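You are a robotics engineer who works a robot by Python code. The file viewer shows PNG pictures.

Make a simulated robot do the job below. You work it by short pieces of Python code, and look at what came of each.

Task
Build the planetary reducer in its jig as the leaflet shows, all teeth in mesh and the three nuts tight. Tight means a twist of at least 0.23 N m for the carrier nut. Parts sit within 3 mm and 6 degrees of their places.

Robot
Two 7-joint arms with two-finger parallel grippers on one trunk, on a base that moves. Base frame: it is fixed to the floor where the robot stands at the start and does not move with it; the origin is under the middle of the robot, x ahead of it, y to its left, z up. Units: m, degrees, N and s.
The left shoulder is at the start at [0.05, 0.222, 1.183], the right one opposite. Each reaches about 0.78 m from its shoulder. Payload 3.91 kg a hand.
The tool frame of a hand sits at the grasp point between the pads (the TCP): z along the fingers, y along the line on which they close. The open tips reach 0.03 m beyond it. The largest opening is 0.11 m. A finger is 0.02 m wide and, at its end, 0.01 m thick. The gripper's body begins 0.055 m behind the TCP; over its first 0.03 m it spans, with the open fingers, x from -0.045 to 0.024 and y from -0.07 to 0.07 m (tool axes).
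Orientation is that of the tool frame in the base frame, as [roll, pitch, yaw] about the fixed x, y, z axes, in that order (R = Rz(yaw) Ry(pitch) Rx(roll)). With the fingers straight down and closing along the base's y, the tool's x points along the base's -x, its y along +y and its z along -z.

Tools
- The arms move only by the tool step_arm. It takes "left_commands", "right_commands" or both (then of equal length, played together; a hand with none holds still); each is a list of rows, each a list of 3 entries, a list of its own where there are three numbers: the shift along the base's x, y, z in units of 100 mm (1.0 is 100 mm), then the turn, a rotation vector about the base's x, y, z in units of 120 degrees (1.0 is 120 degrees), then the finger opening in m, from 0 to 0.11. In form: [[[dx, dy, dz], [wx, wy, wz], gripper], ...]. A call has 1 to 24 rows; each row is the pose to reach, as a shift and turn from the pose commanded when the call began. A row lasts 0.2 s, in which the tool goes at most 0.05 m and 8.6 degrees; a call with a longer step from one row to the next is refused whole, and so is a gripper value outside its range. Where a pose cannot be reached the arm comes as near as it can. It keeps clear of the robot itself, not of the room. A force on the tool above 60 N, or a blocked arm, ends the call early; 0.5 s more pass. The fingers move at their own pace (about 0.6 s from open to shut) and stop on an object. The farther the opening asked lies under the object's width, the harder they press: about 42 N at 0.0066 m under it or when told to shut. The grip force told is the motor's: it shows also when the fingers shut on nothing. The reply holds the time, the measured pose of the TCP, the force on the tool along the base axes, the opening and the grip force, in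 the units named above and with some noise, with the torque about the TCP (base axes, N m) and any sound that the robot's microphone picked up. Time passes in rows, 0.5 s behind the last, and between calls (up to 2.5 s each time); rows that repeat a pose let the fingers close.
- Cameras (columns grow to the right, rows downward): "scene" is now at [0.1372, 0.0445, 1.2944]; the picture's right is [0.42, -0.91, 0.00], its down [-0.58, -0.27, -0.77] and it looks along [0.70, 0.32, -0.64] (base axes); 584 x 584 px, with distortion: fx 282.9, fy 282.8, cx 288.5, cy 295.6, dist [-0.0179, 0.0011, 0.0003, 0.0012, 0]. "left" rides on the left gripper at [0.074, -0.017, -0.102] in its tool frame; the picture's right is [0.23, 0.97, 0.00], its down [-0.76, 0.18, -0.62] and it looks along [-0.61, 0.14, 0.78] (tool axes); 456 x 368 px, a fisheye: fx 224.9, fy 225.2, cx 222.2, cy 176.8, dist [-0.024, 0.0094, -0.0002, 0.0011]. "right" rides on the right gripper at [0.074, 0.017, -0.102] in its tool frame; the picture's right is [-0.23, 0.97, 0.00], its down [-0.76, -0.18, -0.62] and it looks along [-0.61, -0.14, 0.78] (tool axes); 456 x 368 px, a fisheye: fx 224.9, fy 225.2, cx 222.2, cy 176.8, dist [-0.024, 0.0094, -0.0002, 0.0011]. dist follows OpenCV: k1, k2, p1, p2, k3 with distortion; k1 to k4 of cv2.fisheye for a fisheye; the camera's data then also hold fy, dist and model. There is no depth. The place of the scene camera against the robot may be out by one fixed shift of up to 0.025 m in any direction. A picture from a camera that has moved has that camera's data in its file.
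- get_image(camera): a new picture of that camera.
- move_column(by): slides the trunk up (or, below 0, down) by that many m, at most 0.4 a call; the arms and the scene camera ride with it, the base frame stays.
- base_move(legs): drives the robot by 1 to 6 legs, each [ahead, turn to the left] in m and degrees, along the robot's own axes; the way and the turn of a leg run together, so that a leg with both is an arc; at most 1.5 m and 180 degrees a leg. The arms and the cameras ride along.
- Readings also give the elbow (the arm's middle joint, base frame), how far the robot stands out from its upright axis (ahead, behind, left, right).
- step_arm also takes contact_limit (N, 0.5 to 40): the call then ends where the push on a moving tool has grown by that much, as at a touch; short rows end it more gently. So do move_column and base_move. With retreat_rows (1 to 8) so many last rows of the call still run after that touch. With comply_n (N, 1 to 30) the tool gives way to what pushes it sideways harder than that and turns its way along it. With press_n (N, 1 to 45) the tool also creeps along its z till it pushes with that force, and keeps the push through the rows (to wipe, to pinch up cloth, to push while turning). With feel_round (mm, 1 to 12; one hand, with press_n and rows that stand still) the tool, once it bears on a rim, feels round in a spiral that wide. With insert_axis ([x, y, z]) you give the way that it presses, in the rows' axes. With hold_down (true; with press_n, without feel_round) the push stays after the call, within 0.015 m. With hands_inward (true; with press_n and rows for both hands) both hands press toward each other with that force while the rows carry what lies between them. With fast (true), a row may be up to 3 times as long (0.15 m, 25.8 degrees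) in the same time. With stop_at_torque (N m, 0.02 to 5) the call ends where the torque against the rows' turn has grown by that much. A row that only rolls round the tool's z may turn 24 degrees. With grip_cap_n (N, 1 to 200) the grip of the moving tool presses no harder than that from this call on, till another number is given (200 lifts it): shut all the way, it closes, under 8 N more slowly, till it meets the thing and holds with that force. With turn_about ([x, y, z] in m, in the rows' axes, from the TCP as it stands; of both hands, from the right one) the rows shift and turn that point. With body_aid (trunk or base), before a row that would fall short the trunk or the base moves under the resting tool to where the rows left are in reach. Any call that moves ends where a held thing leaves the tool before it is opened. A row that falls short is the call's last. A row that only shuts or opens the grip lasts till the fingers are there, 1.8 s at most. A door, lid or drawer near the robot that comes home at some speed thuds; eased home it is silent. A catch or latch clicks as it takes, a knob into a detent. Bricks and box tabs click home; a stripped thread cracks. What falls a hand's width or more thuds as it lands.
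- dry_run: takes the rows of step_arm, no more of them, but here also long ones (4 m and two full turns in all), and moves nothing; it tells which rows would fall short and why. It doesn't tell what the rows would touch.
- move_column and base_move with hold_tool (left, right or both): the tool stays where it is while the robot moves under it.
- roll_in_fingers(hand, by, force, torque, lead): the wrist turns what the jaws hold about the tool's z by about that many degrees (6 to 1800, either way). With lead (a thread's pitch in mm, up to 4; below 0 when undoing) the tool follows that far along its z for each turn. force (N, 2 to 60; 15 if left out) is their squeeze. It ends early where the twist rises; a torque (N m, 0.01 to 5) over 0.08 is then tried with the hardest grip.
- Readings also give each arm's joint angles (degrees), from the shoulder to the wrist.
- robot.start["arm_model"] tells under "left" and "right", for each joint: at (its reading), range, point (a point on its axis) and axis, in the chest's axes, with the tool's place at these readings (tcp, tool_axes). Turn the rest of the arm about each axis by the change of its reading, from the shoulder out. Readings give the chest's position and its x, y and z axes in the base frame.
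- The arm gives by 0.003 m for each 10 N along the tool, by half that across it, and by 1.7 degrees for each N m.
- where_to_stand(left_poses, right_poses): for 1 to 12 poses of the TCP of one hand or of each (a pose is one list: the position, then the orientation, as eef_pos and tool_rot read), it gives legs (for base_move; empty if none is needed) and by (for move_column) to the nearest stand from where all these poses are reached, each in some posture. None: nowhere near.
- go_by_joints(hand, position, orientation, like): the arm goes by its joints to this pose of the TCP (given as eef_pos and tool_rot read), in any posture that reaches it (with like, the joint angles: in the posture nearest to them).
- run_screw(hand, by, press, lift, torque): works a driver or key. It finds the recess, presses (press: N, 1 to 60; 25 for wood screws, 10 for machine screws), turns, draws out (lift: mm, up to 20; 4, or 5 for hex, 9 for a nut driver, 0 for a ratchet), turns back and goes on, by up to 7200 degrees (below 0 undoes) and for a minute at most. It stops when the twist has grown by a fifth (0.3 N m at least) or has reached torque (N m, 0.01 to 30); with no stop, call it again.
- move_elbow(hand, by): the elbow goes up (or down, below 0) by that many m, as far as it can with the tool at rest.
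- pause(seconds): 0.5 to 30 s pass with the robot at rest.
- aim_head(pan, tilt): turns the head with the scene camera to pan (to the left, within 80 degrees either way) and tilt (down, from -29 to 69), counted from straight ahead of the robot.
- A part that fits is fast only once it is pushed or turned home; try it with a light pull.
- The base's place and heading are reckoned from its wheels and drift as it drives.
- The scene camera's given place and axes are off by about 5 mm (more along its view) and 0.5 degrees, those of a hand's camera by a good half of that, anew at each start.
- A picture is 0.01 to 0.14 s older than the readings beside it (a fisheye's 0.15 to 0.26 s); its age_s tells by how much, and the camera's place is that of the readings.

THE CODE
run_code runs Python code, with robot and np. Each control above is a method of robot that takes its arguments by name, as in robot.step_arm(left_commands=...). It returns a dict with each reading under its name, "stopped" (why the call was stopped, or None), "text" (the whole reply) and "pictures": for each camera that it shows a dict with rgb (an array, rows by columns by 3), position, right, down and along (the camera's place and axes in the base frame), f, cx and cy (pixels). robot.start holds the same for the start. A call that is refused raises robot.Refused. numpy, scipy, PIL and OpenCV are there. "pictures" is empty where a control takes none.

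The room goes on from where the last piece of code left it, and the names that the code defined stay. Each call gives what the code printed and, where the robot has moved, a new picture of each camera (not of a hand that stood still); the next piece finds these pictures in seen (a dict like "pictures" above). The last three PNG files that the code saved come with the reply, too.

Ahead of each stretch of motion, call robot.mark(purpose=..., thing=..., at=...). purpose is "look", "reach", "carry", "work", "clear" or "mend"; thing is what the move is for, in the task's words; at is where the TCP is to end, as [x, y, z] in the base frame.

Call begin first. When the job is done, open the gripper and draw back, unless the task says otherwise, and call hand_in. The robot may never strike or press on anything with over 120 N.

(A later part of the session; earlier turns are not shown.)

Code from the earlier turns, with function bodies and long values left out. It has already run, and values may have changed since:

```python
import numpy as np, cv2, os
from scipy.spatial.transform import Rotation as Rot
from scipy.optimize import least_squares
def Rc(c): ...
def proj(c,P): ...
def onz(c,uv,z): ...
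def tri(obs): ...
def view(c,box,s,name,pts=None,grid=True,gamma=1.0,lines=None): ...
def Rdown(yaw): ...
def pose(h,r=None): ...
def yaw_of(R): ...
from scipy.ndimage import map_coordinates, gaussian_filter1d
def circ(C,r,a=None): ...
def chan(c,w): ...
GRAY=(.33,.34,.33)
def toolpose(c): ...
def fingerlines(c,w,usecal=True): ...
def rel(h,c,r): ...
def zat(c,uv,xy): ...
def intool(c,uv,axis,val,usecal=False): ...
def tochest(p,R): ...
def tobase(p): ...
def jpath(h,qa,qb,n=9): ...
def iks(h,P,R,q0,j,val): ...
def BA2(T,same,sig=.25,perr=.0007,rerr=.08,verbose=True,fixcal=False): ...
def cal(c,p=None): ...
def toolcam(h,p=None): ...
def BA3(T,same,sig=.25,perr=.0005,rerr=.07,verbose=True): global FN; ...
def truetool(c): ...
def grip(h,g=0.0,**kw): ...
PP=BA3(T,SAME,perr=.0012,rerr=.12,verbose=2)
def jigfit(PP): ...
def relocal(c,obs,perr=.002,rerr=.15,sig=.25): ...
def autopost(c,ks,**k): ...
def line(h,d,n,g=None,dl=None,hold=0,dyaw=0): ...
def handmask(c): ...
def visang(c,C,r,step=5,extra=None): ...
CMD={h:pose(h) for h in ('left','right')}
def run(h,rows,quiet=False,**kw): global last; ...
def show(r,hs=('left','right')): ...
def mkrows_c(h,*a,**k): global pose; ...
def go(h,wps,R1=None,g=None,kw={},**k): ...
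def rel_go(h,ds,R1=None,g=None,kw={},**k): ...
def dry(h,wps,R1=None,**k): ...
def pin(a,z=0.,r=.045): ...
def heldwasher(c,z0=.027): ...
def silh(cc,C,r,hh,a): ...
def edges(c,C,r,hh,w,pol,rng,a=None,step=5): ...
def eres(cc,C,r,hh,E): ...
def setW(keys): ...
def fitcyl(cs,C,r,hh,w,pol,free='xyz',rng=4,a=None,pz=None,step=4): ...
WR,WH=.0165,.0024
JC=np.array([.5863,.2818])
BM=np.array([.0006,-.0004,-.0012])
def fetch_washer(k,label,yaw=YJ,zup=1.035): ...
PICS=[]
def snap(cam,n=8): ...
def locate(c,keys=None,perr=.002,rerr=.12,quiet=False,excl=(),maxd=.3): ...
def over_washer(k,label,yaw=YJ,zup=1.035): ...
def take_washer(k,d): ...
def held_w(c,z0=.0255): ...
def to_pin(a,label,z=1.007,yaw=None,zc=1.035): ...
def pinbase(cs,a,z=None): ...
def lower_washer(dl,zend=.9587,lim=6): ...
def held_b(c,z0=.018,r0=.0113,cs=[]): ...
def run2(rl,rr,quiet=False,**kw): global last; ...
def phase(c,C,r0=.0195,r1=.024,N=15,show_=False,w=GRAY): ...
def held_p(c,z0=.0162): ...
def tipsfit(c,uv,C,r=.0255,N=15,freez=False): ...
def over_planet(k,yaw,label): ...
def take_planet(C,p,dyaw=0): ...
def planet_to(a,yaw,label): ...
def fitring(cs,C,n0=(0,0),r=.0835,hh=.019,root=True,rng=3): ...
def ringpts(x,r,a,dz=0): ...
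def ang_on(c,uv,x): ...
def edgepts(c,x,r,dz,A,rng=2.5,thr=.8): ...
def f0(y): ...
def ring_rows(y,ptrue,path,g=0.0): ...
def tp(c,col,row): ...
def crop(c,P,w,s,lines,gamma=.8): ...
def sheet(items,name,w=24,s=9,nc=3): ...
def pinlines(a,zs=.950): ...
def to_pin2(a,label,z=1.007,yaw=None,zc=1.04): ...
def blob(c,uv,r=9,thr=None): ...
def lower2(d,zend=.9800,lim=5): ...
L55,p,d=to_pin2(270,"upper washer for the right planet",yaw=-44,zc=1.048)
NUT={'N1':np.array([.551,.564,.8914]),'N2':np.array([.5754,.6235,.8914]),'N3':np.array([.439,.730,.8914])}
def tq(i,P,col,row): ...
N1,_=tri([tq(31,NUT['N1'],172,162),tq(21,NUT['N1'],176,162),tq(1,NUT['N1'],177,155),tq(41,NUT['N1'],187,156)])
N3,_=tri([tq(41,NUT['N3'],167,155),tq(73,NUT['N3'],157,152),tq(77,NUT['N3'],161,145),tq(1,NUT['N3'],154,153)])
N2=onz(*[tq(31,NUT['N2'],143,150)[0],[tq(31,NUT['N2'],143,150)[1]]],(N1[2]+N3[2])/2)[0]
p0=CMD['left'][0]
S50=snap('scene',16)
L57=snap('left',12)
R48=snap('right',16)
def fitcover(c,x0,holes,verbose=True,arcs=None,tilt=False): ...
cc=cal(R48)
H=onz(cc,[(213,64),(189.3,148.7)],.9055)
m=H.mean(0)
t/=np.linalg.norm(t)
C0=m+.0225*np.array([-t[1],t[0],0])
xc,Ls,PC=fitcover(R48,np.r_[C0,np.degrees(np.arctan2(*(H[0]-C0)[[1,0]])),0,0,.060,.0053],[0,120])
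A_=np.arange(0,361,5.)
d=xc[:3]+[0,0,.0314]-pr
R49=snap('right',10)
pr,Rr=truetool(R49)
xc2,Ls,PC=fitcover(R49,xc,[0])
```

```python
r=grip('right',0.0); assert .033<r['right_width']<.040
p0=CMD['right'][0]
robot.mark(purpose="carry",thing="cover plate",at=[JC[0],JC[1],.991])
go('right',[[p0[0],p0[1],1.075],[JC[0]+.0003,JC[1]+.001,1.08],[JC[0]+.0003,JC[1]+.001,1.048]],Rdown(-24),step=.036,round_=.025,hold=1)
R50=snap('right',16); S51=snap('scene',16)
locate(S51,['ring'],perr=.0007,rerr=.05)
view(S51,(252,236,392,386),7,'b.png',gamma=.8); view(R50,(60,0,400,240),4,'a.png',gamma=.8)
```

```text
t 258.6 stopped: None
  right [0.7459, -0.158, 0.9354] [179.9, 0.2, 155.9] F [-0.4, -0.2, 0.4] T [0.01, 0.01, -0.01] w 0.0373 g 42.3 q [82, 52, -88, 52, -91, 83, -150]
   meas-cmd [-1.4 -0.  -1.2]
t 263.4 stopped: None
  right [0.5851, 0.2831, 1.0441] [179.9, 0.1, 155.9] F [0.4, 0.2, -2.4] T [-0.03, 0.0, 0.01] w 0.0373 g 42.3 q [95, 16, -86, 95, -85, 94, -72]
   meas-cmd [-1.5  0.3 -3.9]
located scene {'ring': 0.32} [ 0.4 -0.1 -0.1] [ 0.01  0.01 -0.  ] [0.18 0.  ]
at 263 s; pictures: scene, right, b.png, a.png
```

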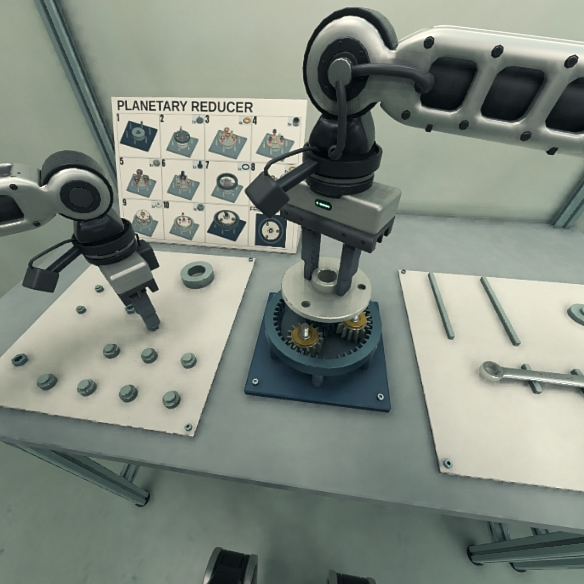

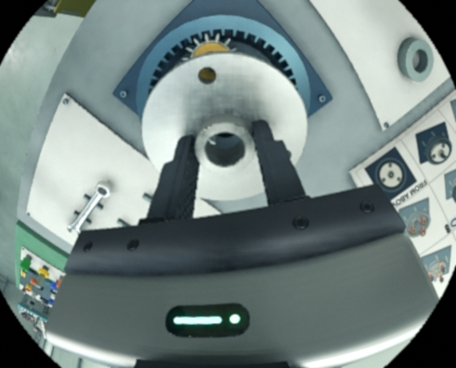

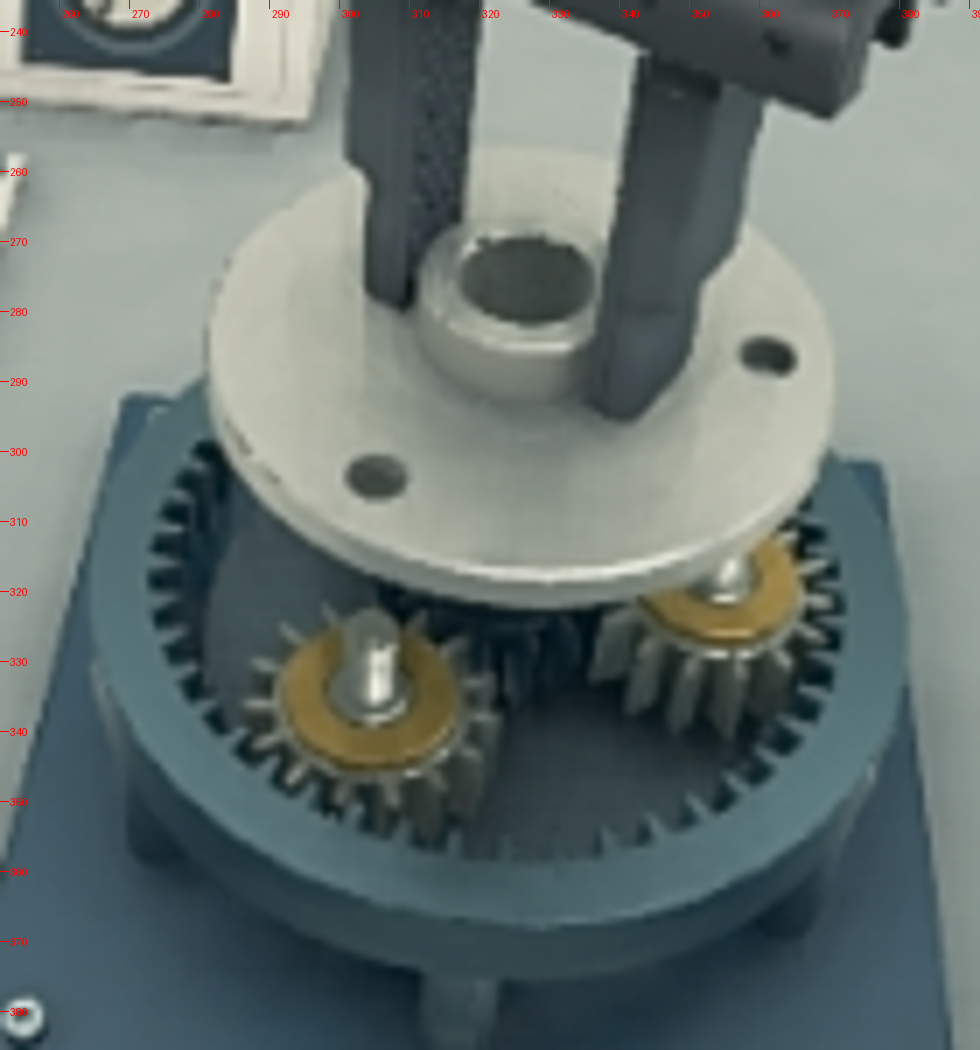

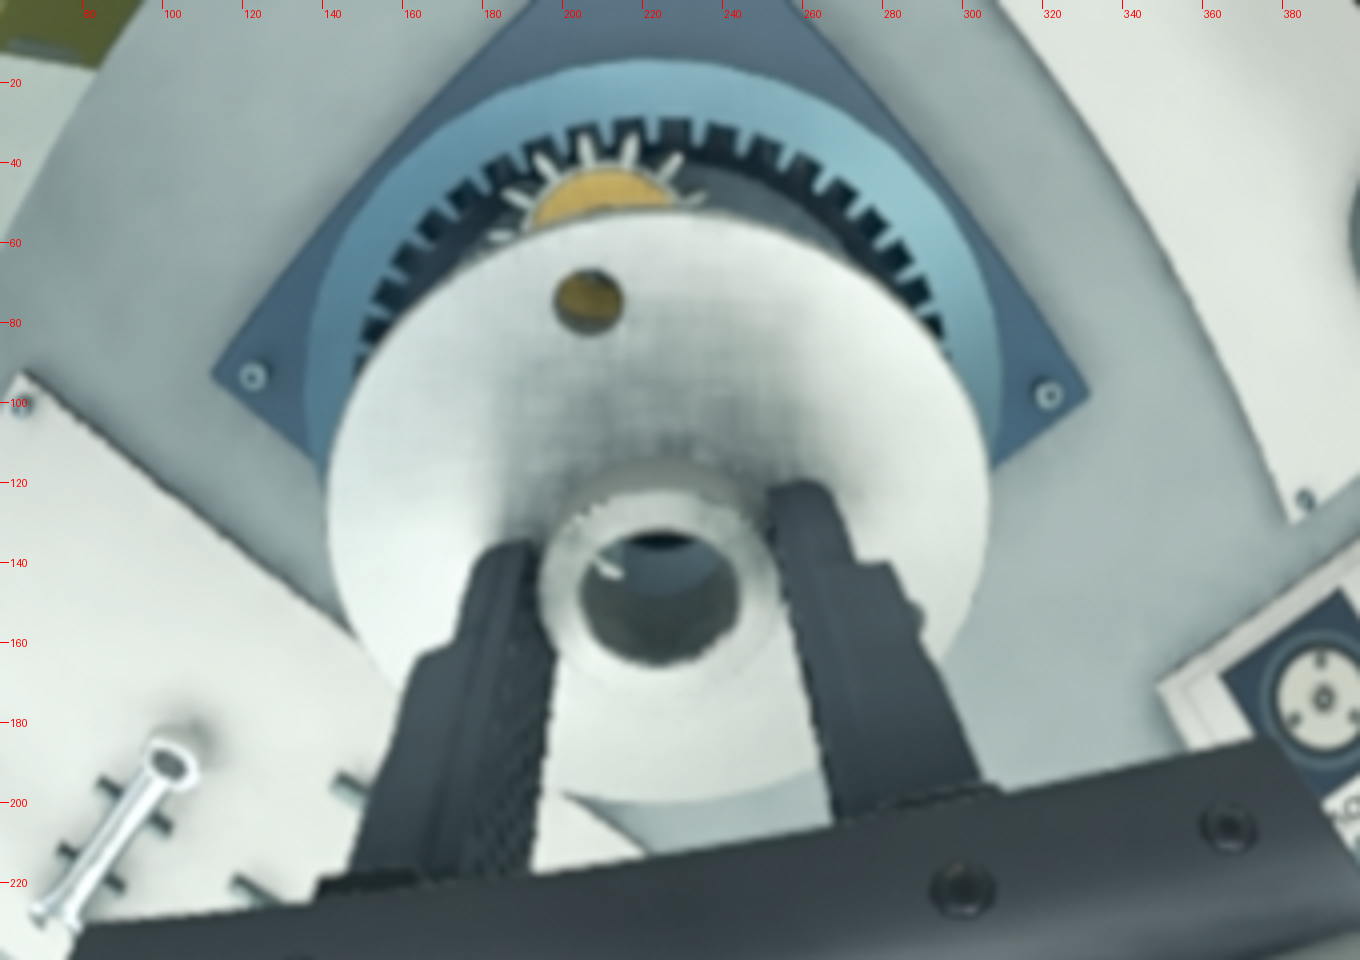

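```python
def circ_edges(c,C,r,a,rng,thr=.5):
    cc=cal(c); a=np.array(a,float); u=proj(cc,circ(C,r,a)); t=proj(cc,circ(C,r,a+.2))-u; t/=np.linalg.norm(t,axis=1)[:,None]; n=np.c_[t[:,1],-t[:,0]]
    s=np.arange(-rng-1,rng+1.01,.1); X=u[:,None,:]+s[None,:,None]*n[:,None,:]
    im=c['rgb'].astype(float); gg=np.sqrt(sum(gaussian_filter1d(map_coordinates(im[...,k],[X[...,1],X[...,0]],order=3,mode='nearest'),4,axis=1,order=1)**2 for k in range(3))/3); gg[:,:10]=0;gg[:,-10:]=0
    if 'mask' not in c: c['mask']=handmask(c)
    j=gg.argmax(1); ok=(j>10)&(j<len(s)-11)&(gg.max(1)>thr)&(map_coordinates(c['mask'],[u[:,1],u[:,0]],order=0,cval=1)==0)
    return a[ok],(u+s[j][:,None]*n)[ok],n[ok]
def fitcirc(c,C,r,a,free='xy',rngs=(2.5,1.5,1.2)):
    x=np.r_[C,r]; idx=['xyzr'.index(k) for k in free]; cc=cal(c)
    for rng in rngs:
        A_,E,n=circ_edges(c,x[:3],x[3],a,rng)
        def f(v):
            y=x.copy(); y[idx]=v; return ((proj(cc,circ(y[:3],y[3],A_))-E)*n).sum(1)
        s=least_squares(f,x[idx],x_scale=.001,loss='cauchy',f_scale=.3); x[idx]=s.x
    return x,round(float(np.median(np.abs(s.fun))),2),len(A_)
def loc2(c,pts,circs,perr=.002,rerr=.15,rngs=(4,2,1.3),init=None):
    c['err']=np.zeros(6) if init is None else init
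    if pts: relocal(c,pts,perr,rerr)
    for rng in rngs:
        Es=[(C,r)+circ_edges(c,C,r,a,rng) for C,r,a in circs]
        def f(e):
            d=dict(c); d['err']=e; cc=cal(d); v=[e[:3]/perr,e[3:]/np.radians(rerr)]
            if pts: v.append(((proj(cc,[o[0] for o in pts])-[o[1] for o in pts])/.3).ravel())
            v+=[((proj(cc,circ(C,r,A_))-E)*n).sum(1)/.8 for C,r,A_,E,n in Es if len(A_)]
            return np.concatenate(v)
        s=least_squares(f,c['err'],x_scale=.001,loss='soft_l1',f_scale=1); c['err']=s.x
    print(' loc2',np.round(s.x[:3]*1000,1),np.round(np.degrees(s.x[3:]),2),'pts',np.round(s.fun[6:6+2*len(pts)]*.3,2),'edges',[len(e[2]) for e in Es],round(float(np.median(np.abs(s.fun[6+2*len(pts):]))*.8),2) if circs else '')
# reference: L55 by the stud tops
print(relocal(L55,[(pin(150,.9715),(274.1,30)),(pin(30,.9715),(329.6,127.9)),(pin(270,.9715),(221,136.6)),(PP['JNR'],(132.4,62.2))]))
RG,res,n=fitcirc(L55,[JC[0],JC[1],.948],.084,np.r_[np.arange(10,100,2),np.arange(200,270,2),np.arange(300,350,2)],'xyr'); print('ring',RG,res,n)
SU,res,n=fitcirc(L55,[JC[0],JC[1],.9905],.0082,np.arange(0,360,6),'xyr'); print('sun bore',SU,res,n,(SU[:2]-JC[:2])*1000)
SO,res,n=fitcirc(L55,SU[:3],.0115,np.arange(0,360,6),'r'); print('sun outer',SO,res,n)
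W150,res,n=fitcirc(L55,pin(150,.9518),.0165,np.arange(0,360,6),'xyr'); print('w150',W150,res,n,(W150[:2]-pin(150)[:2])*1000)
loc2(R50,[(PP['JNR'],(122.6,93.5)),(PP['JFL'],(321.5,98))],[(RG[:3],RG[3],np.arange(60,250,2)),(W150[:3],W150[3],np.arange(95,215,6))])
pr,Rr=truetool(R50); print(pr,Rot.from_matrix(Rr).as_euler('xyz',degrees=True))
x0=np.r_[pr+Rr@[0,0,.032],156.1,0,0,.057,.0052]
xc3,Ls,PC=fitcover(R50,x0,[0],tilt=True); print('in tool',Rr.T@(xc3[:3]-pr)*1000,'off',(JC[:2]-xc3[:2])*1000)
xc4,Ls4,PC=fitcover(S51,xc3,[0,120],arcs=np.r_[np.arange(-80,-30,3.),np.arange(50,100,3.)],tilt=False)
cc=cal(R50)
view(R50,(100,0,340,210),5,'a.png',gamma=.8,lines=Ls+[proj(cc,circ(RG[:3],RG[3])),proj(cc,circ(W150[:3],W150[3])),proj(cc,circ(SU[:3],SU[3])),proj(cc,circ(SU[:3],SO[3]))])
cs=cal(S51); A_=np.arange(0,361,5.)
view(S51,(272,246,382,356),9,'b.png',gamma=.8,lines=[proj(cs,PC(xc3,xc3[6],A_)),proj(cs,PC(xc3,xc3[6],A_,dz=-.006))]+[proj(cs,PC(xc3,xc3[7],A_,(.045*np.cos(np.radians(xc3[3]+k)),.045*np.sin(np.radians(xc3[3]+k))))) for k in (0,120)]+[proj(cs,circ(pin(150,.9715),.004))])
```

```text
(array([-0.7, -2.1, -1.1]), array([ 0.05, -0.16, -0.16]), np.float64(0.28))
ring [0.5851 0.282  0.948  0.0839] 0.18 84
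sun bore [0.5858 0.282  0.9905 0.0083] 0.14 60 [-0.5324  0.1753]
sun outer [0.5858 0.282  0.9905 0.011 ] 0.39 51
w150 [0.5452 0.3001 0.9518 0.0175] 0.25 51 [0.0403 0.1096]
 loc2 [ 0.1 -0.6  1.5] [-0.04  0.03  0.11] pts [0.02 0.04 0.85 0.13] edges [92, 9] 0.13
[0.5853 0.2825 1.0456] [179.8189   0.158  155.8332]
 cover [0.5855 0.2828 1.014 ] ang 156.16 slopes [-0.44 -0.26] R [57.23  5.24] 0.12 [91, 24]
in tool [ 0.0149  0.2311 31.6291] off [ 0.7634 -0.9723]
 cover [0.5839 0.282  1.0147] ang 156.11 slopes [-0.44 -0.25] R [56.86  5.27] 0.1 [31, 24, 24]
at 263 s; pictures: a.png, b.png
```

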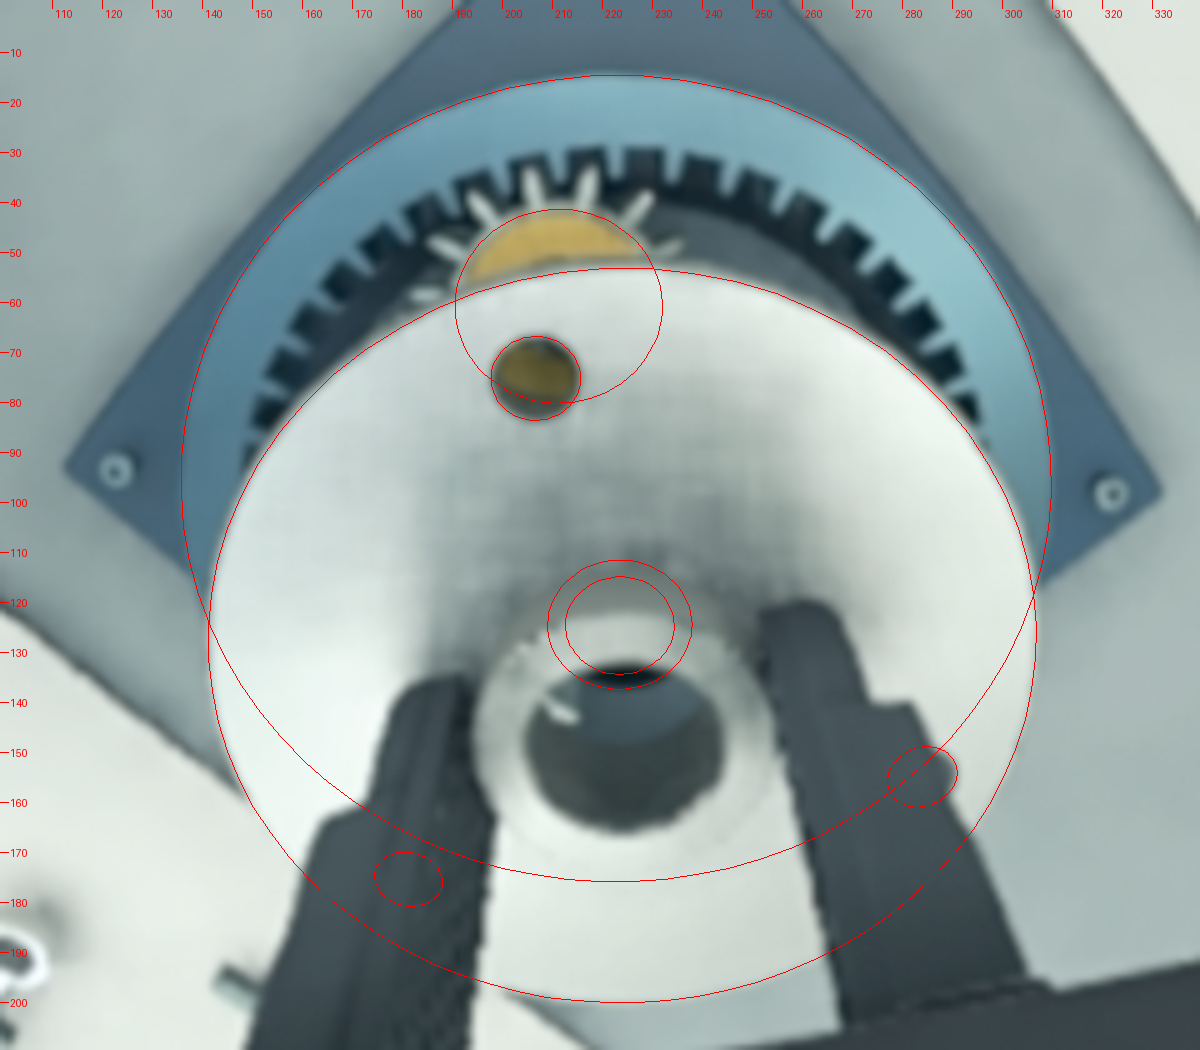

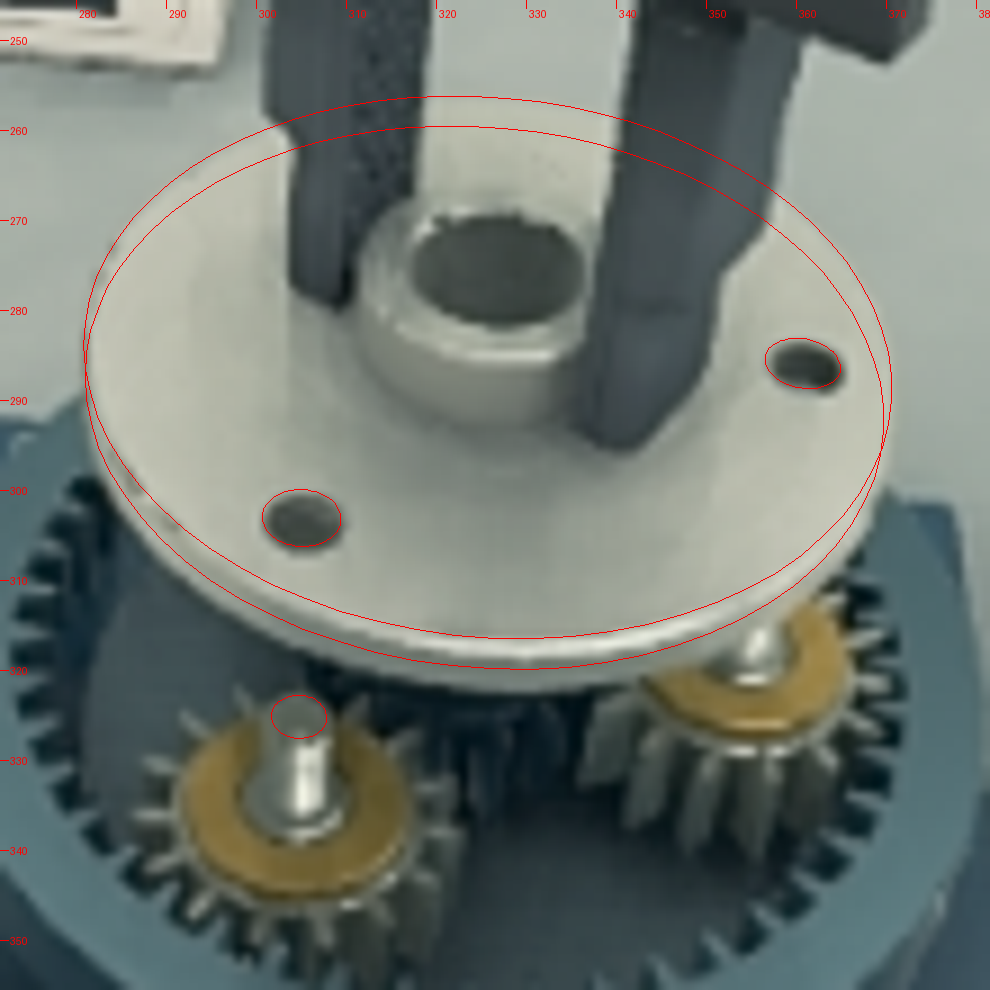

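```python
r=run('right',line('right',[0,0,-.0305],8,dl=[.0009,-.0007,0],hold=1),contact_limit=5)
R51=snap('right',16); S52=snap('scene',16)
view(S52,(272,256,382,366),9,'b.png',gamma=.8); view(R51,(90,0,350,210),5,'a.png',gamma=.8)
```

```text
t 265.3 stopped: None
  right [0.5866, 0.2823, 1.0144] [179.8, 0.1, 155.9] F [-0.4, 0.4, -1.3] T [0.02, 0.03, -0.01] w 0.0373 g 42.5 q [92, 16, -88, 95, -88, 92, -72]
   meas-cmd [-0.9  0.2 -3.1]
at 265 s; pictures: scene, right, b.png, a.png
```

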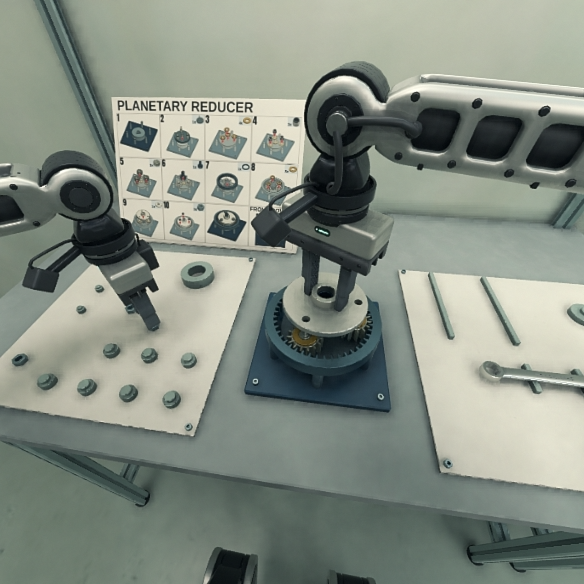

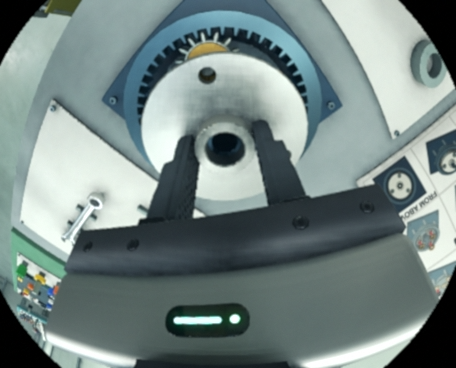

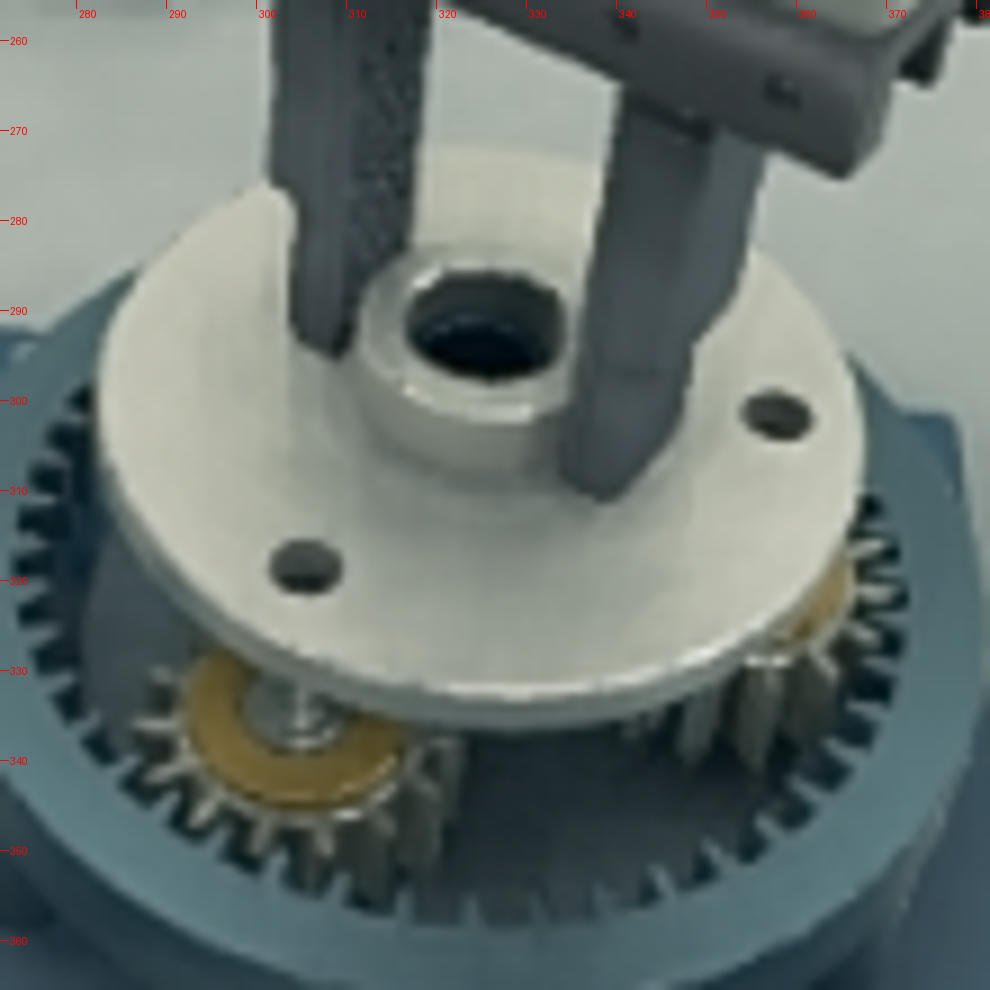

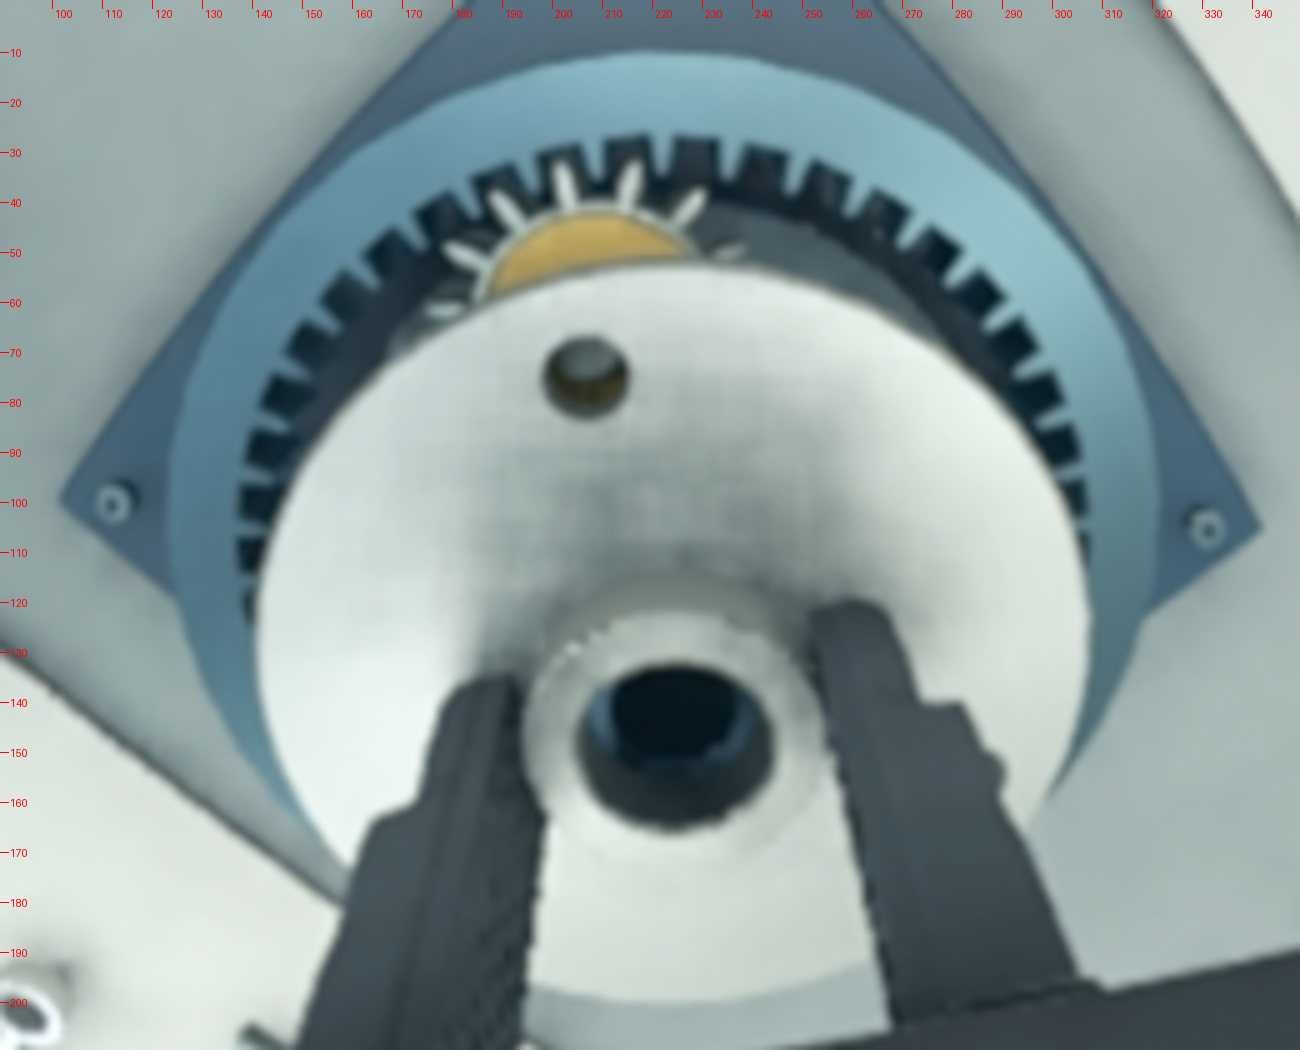

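```python
loc2(R51,[(PP['JNR'],(112,100)),(PP['JFL'],(331,105.3))],[(RG[:3],RG[3],np.arange(50,265,2))])
pr,Rr=truetool(R51); print(pr,Rot.from_matrix(Rr).as_euler('xyz',degrees=True))
x0=np.r_[pr+Rr@[0,0,.032],156.1,0,0,.057,.0052]
xc3,Ls,PC=fitcover(R51,x0,[0],tilt=True); print('in tool',Rr.T@(xc3[:3]-pr)*1000,'off',(JC[:2]-xc3[:2])*1000)
locate(S52,['ring'],perr=.0007,rerr=.05)
xc4,Ls4,PC=fitcover(S52,xc3,[0,120],arcs=np.r_[np.arange(-80,-30,3.),np.arange(50,100,3.)],tilt=False)
cc=cal(R51)
view(R51,(190,58,224,92),25,'a.png',gamma=.6,lines=Ls[1:2]+[proj(cc,circ(pin(150,.9715),.004))])
```

```text
loc2 [ 0.3 -0.7  1.5] [-0.06  0.1   0.02] pts [-0.21  0.43  0.86  0.27] edges [106] 0.11
[0.5871 0.2817 1.016 ] [179.7256   0.1812 155.9432]
 cover [0.5871 0.2823 0.9854] ang 156.15 slopes [-0.9   0.14] R [57.09  5.16] 0.1 [91, 24]
in tool [ 0.3447  0.3859 30.5829] off [-0.7728 -0.5217]
located scene {'ring': 0.26} [ 0.3 -0.1 -0.1] [ 0.01  0.01 -0.  ] [0.15 0.  ]
 cover [0.5865 0.2815 0.9839] ang 156.34 slopes [-0.9   0.14] R [57.26  5.25] 0.1 [31, 24, 24]
at 265 s; pictures: a.png
```

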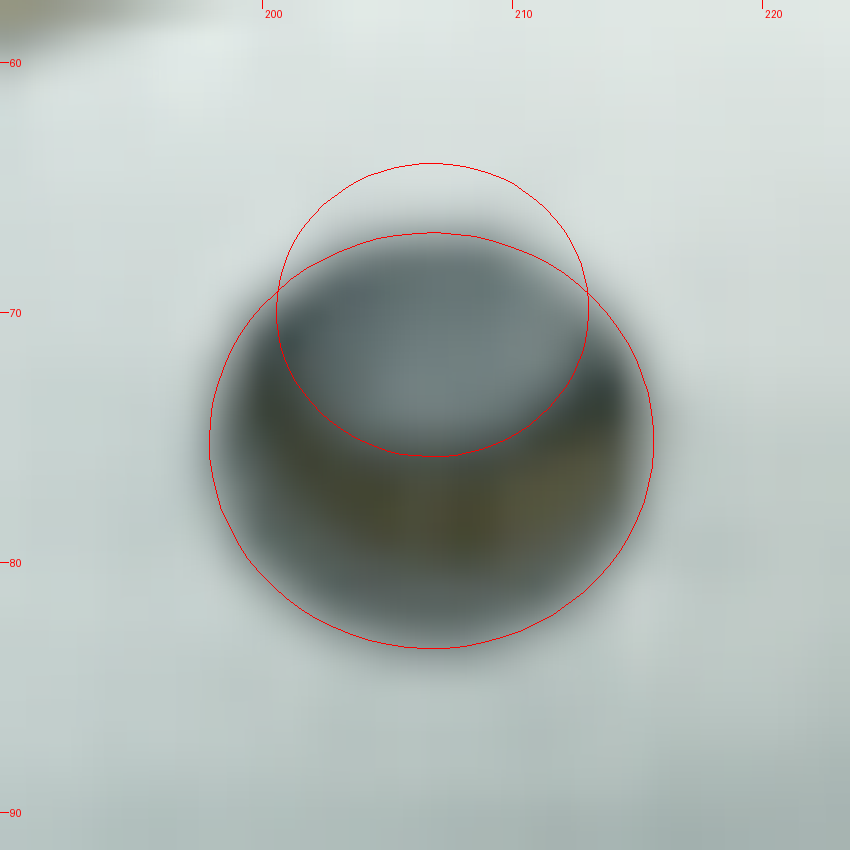

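```python
r=run('right',line('right',[0,0,-.0265],10,dl=[-.0005,-.0003,0],hold=1),contact_limit=8)
R52=snap('right',12); S53=snap('scene',16)
view(S53,(262,266,382,376),9,'b.png',gamma=.8); view(R52,(90,0,350,210),5,'a.png',gamma=.8)
```

```text
t 268.1 stopped: stopped in row 11 (right hand): the force on the tool changed by as much as was asked; the commanded pose now lies on the row's line, as far along as the tool got
  right [0.5865, 0.2814, 0.9943] [179.9, 0.1, 156.0] F [0.1, 0.0, -2.4] T [0.01, -0.02, 0.01] w 0.0373 g 42.0 q [90, 16, -90, 95, -90, 90, -72]
   meas-cmd [0. 0. 0.]
at 268 s; pictures: scene, right, b.png, a.png
```

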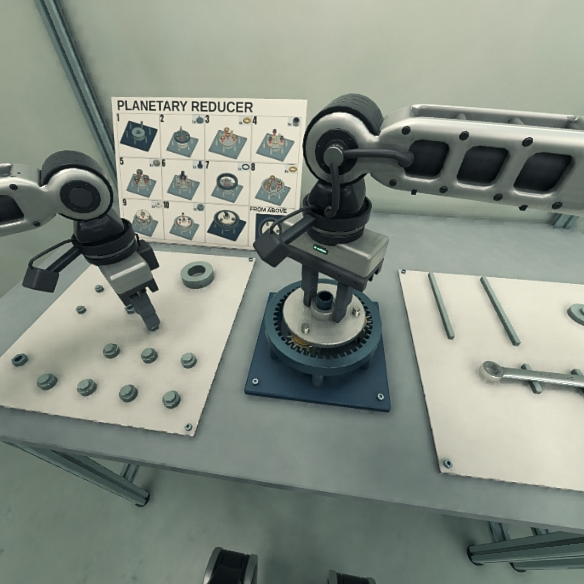

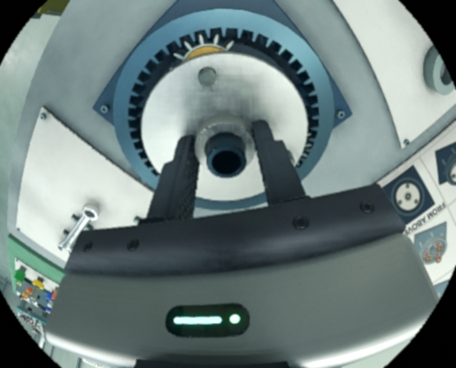

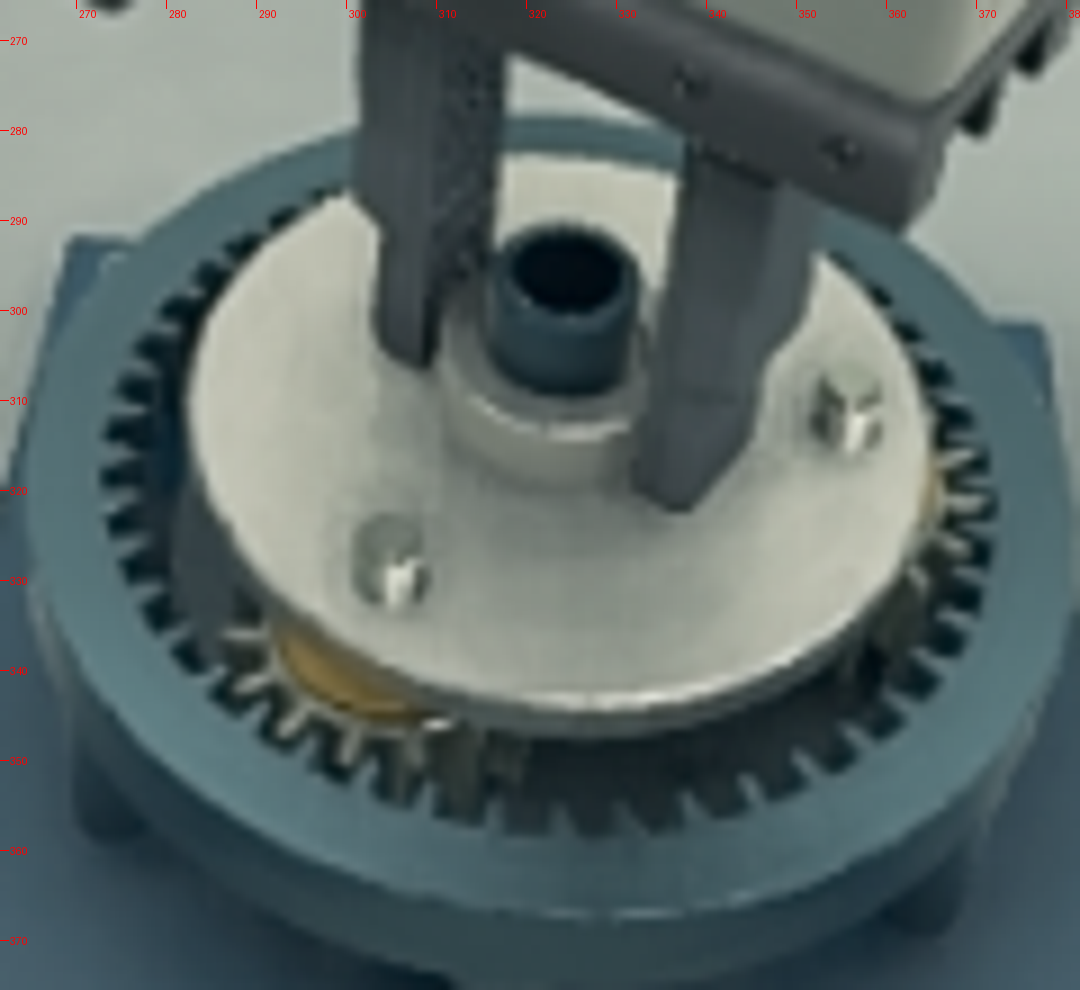

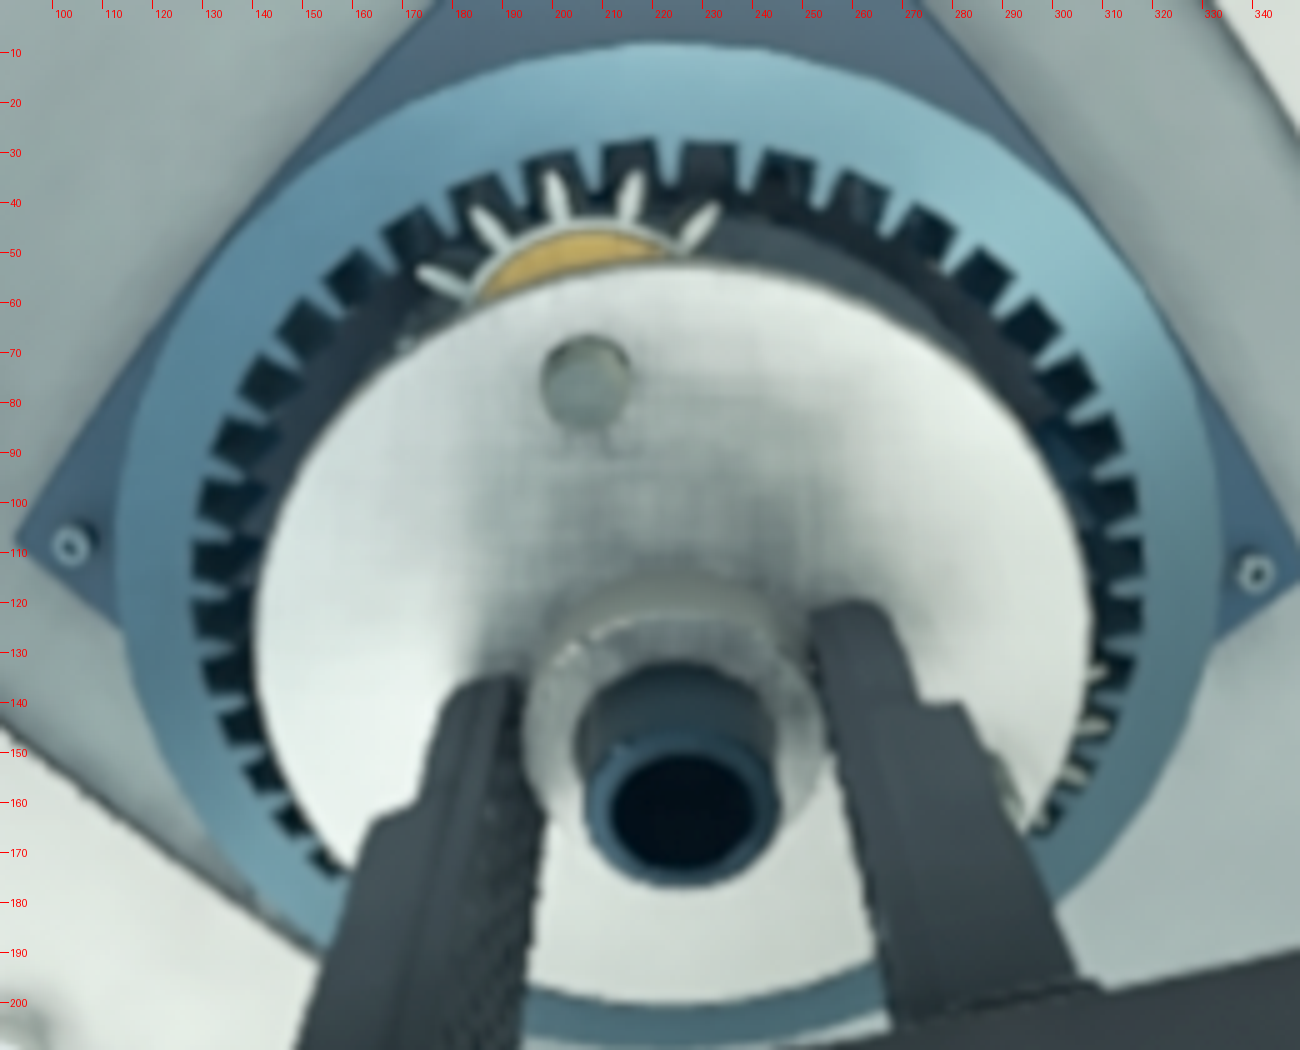

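```python
run('right',line('right',[0,0,-.002],2),quiet=False)
robot.mark(purpose="clear",thing="cover plate",at=[.53,.02,1.07])
grip('right',.046)
p0=CMD['right'][0]
go('right',[[p0[0],p0[1],1.06],[.53,.02,1.07]],None,step=.04,round_=.025,hold=1)
S54=snap('scene',20); locate(S54,['ring'],perr=.0007,rerr=.05)
cs=cal(S54)
view(S54,(262,266,382,376),9,'b.png',gamma=1,lines=[proj(cs,circ([JC[0],JC[1],.9615],.057))]+[proj(cs,circ(pin(a,.9715),.004)) for a in(30,150,270)])
x,res,n=fitcirc(S54,[JC[0],JC[1],.9615],.057,np.r_[np.arange(-80,100,3.)],'z'); print(x,res,n)
```

```text
t 268.6 stopped: None
  right [0.5865, 0.2815, 0.9943] [179.9, 0.2, 155.9] F [0.8, -1.3, 1.8] T [0.05, 0.08, 0.02] w 0.0373 g 42.4 q [90, 16, -90, 95, -90, 90, -72]
   meas-cmd [0.  0.1 2. ]
t 269.2 stopped: None
  right [0.5854, 0.2812, 0.9928] [179.9, 0.2, 155.9] F [0.0, -0.1, 3.6] T [-0.08, 0.07, 0.01] w 0.0463 g 0.4 q [90, 16, -90, 95, -90, 90, -72]
   meas-cmd [-1.1 -0.2  0.5]
t 272.0 stopped: None
  right [0.531, 0.0207, 1.0693] [179.8, 0.2, 156.0] F [-0.1, -0.3, -0.3] T [0.0, 0.0, 0.01] w 0.0463 g 0.2 q [95, 69, -80, 127, -79, 101, -92]
   meas-cmd [ 1.   0.7 -0.7]
located scene {'ring': 0.22} [ 0.4 -0.2 -0. ] [ 0.01  0.01 -0.  ] [0.18 0.  ]
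[0.5863 0.2818 0.9618 0.057 ] 0.1 60
at 272 s; pictures: scene, right, b.png
```

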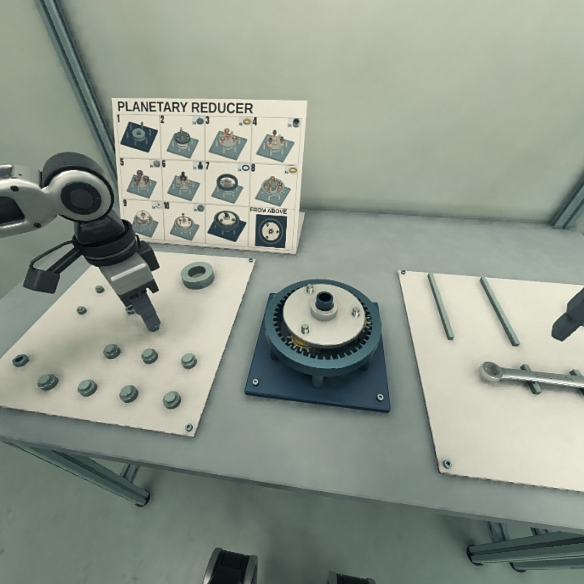

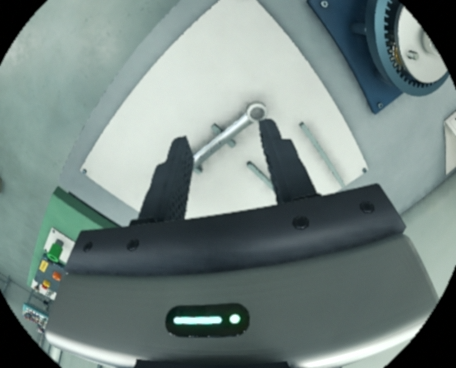

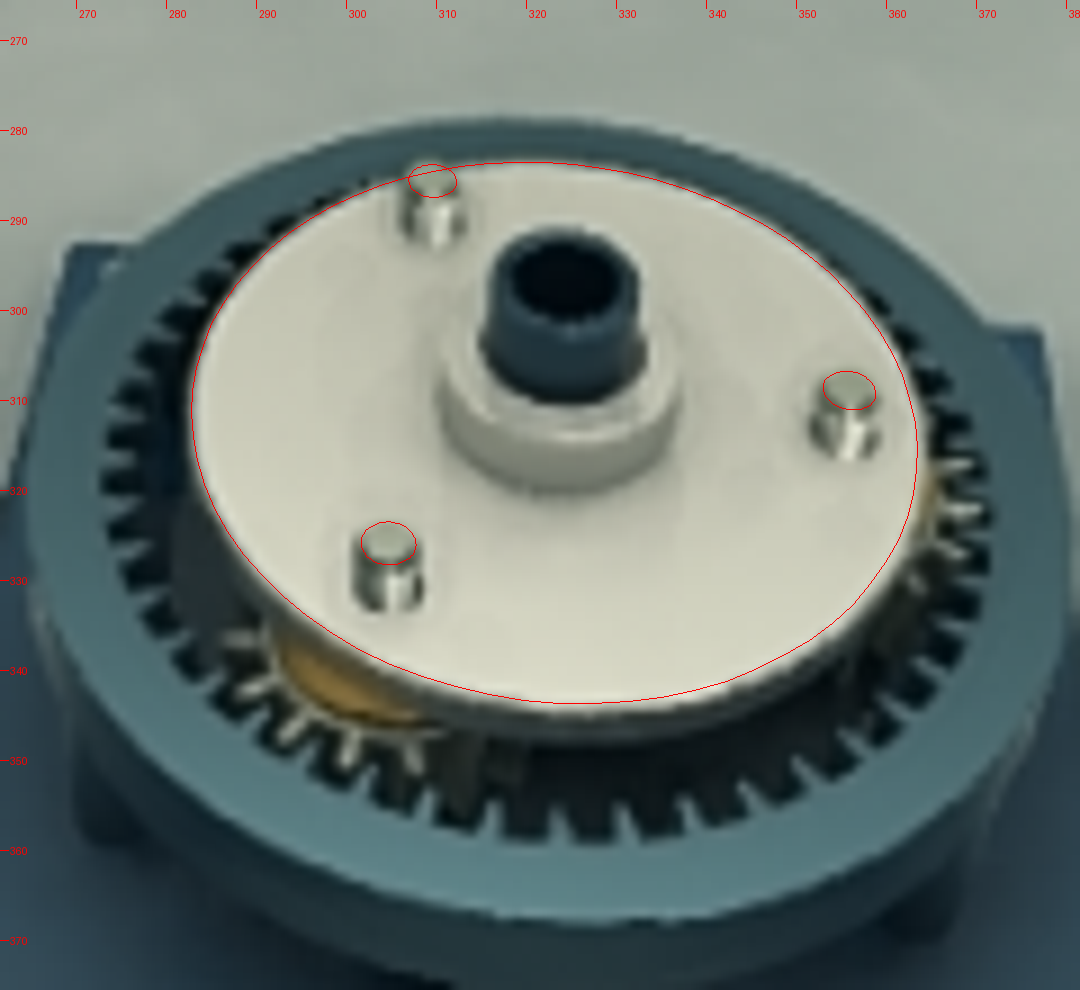

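```python
L58=snap('left',16); L58['err']=np.zeros(6); cc=cal(L58)
pk=['w1','w2','w3','w5','w6','w7']
for k in pk: print(k,np.round(proj(cc,[PP[k]])[0],1))
view(L58,(30,0,330,150),4,'a.png',lines=[proj(cc,circ(PP[k],.0078)) for k in pk])
view(L58,(200,102,240,144),22,'b.png',gamma=.8)
```

```text
w1 [43.1 62.4]
w2 [100.1   4.7]
w3 [188.8 -51.8]
w5 [ 84.8 122.9]
w6 [146.5  77.8]
w7 [236.6  30.5]
at 272 s; pictures: a.png, b.png
```

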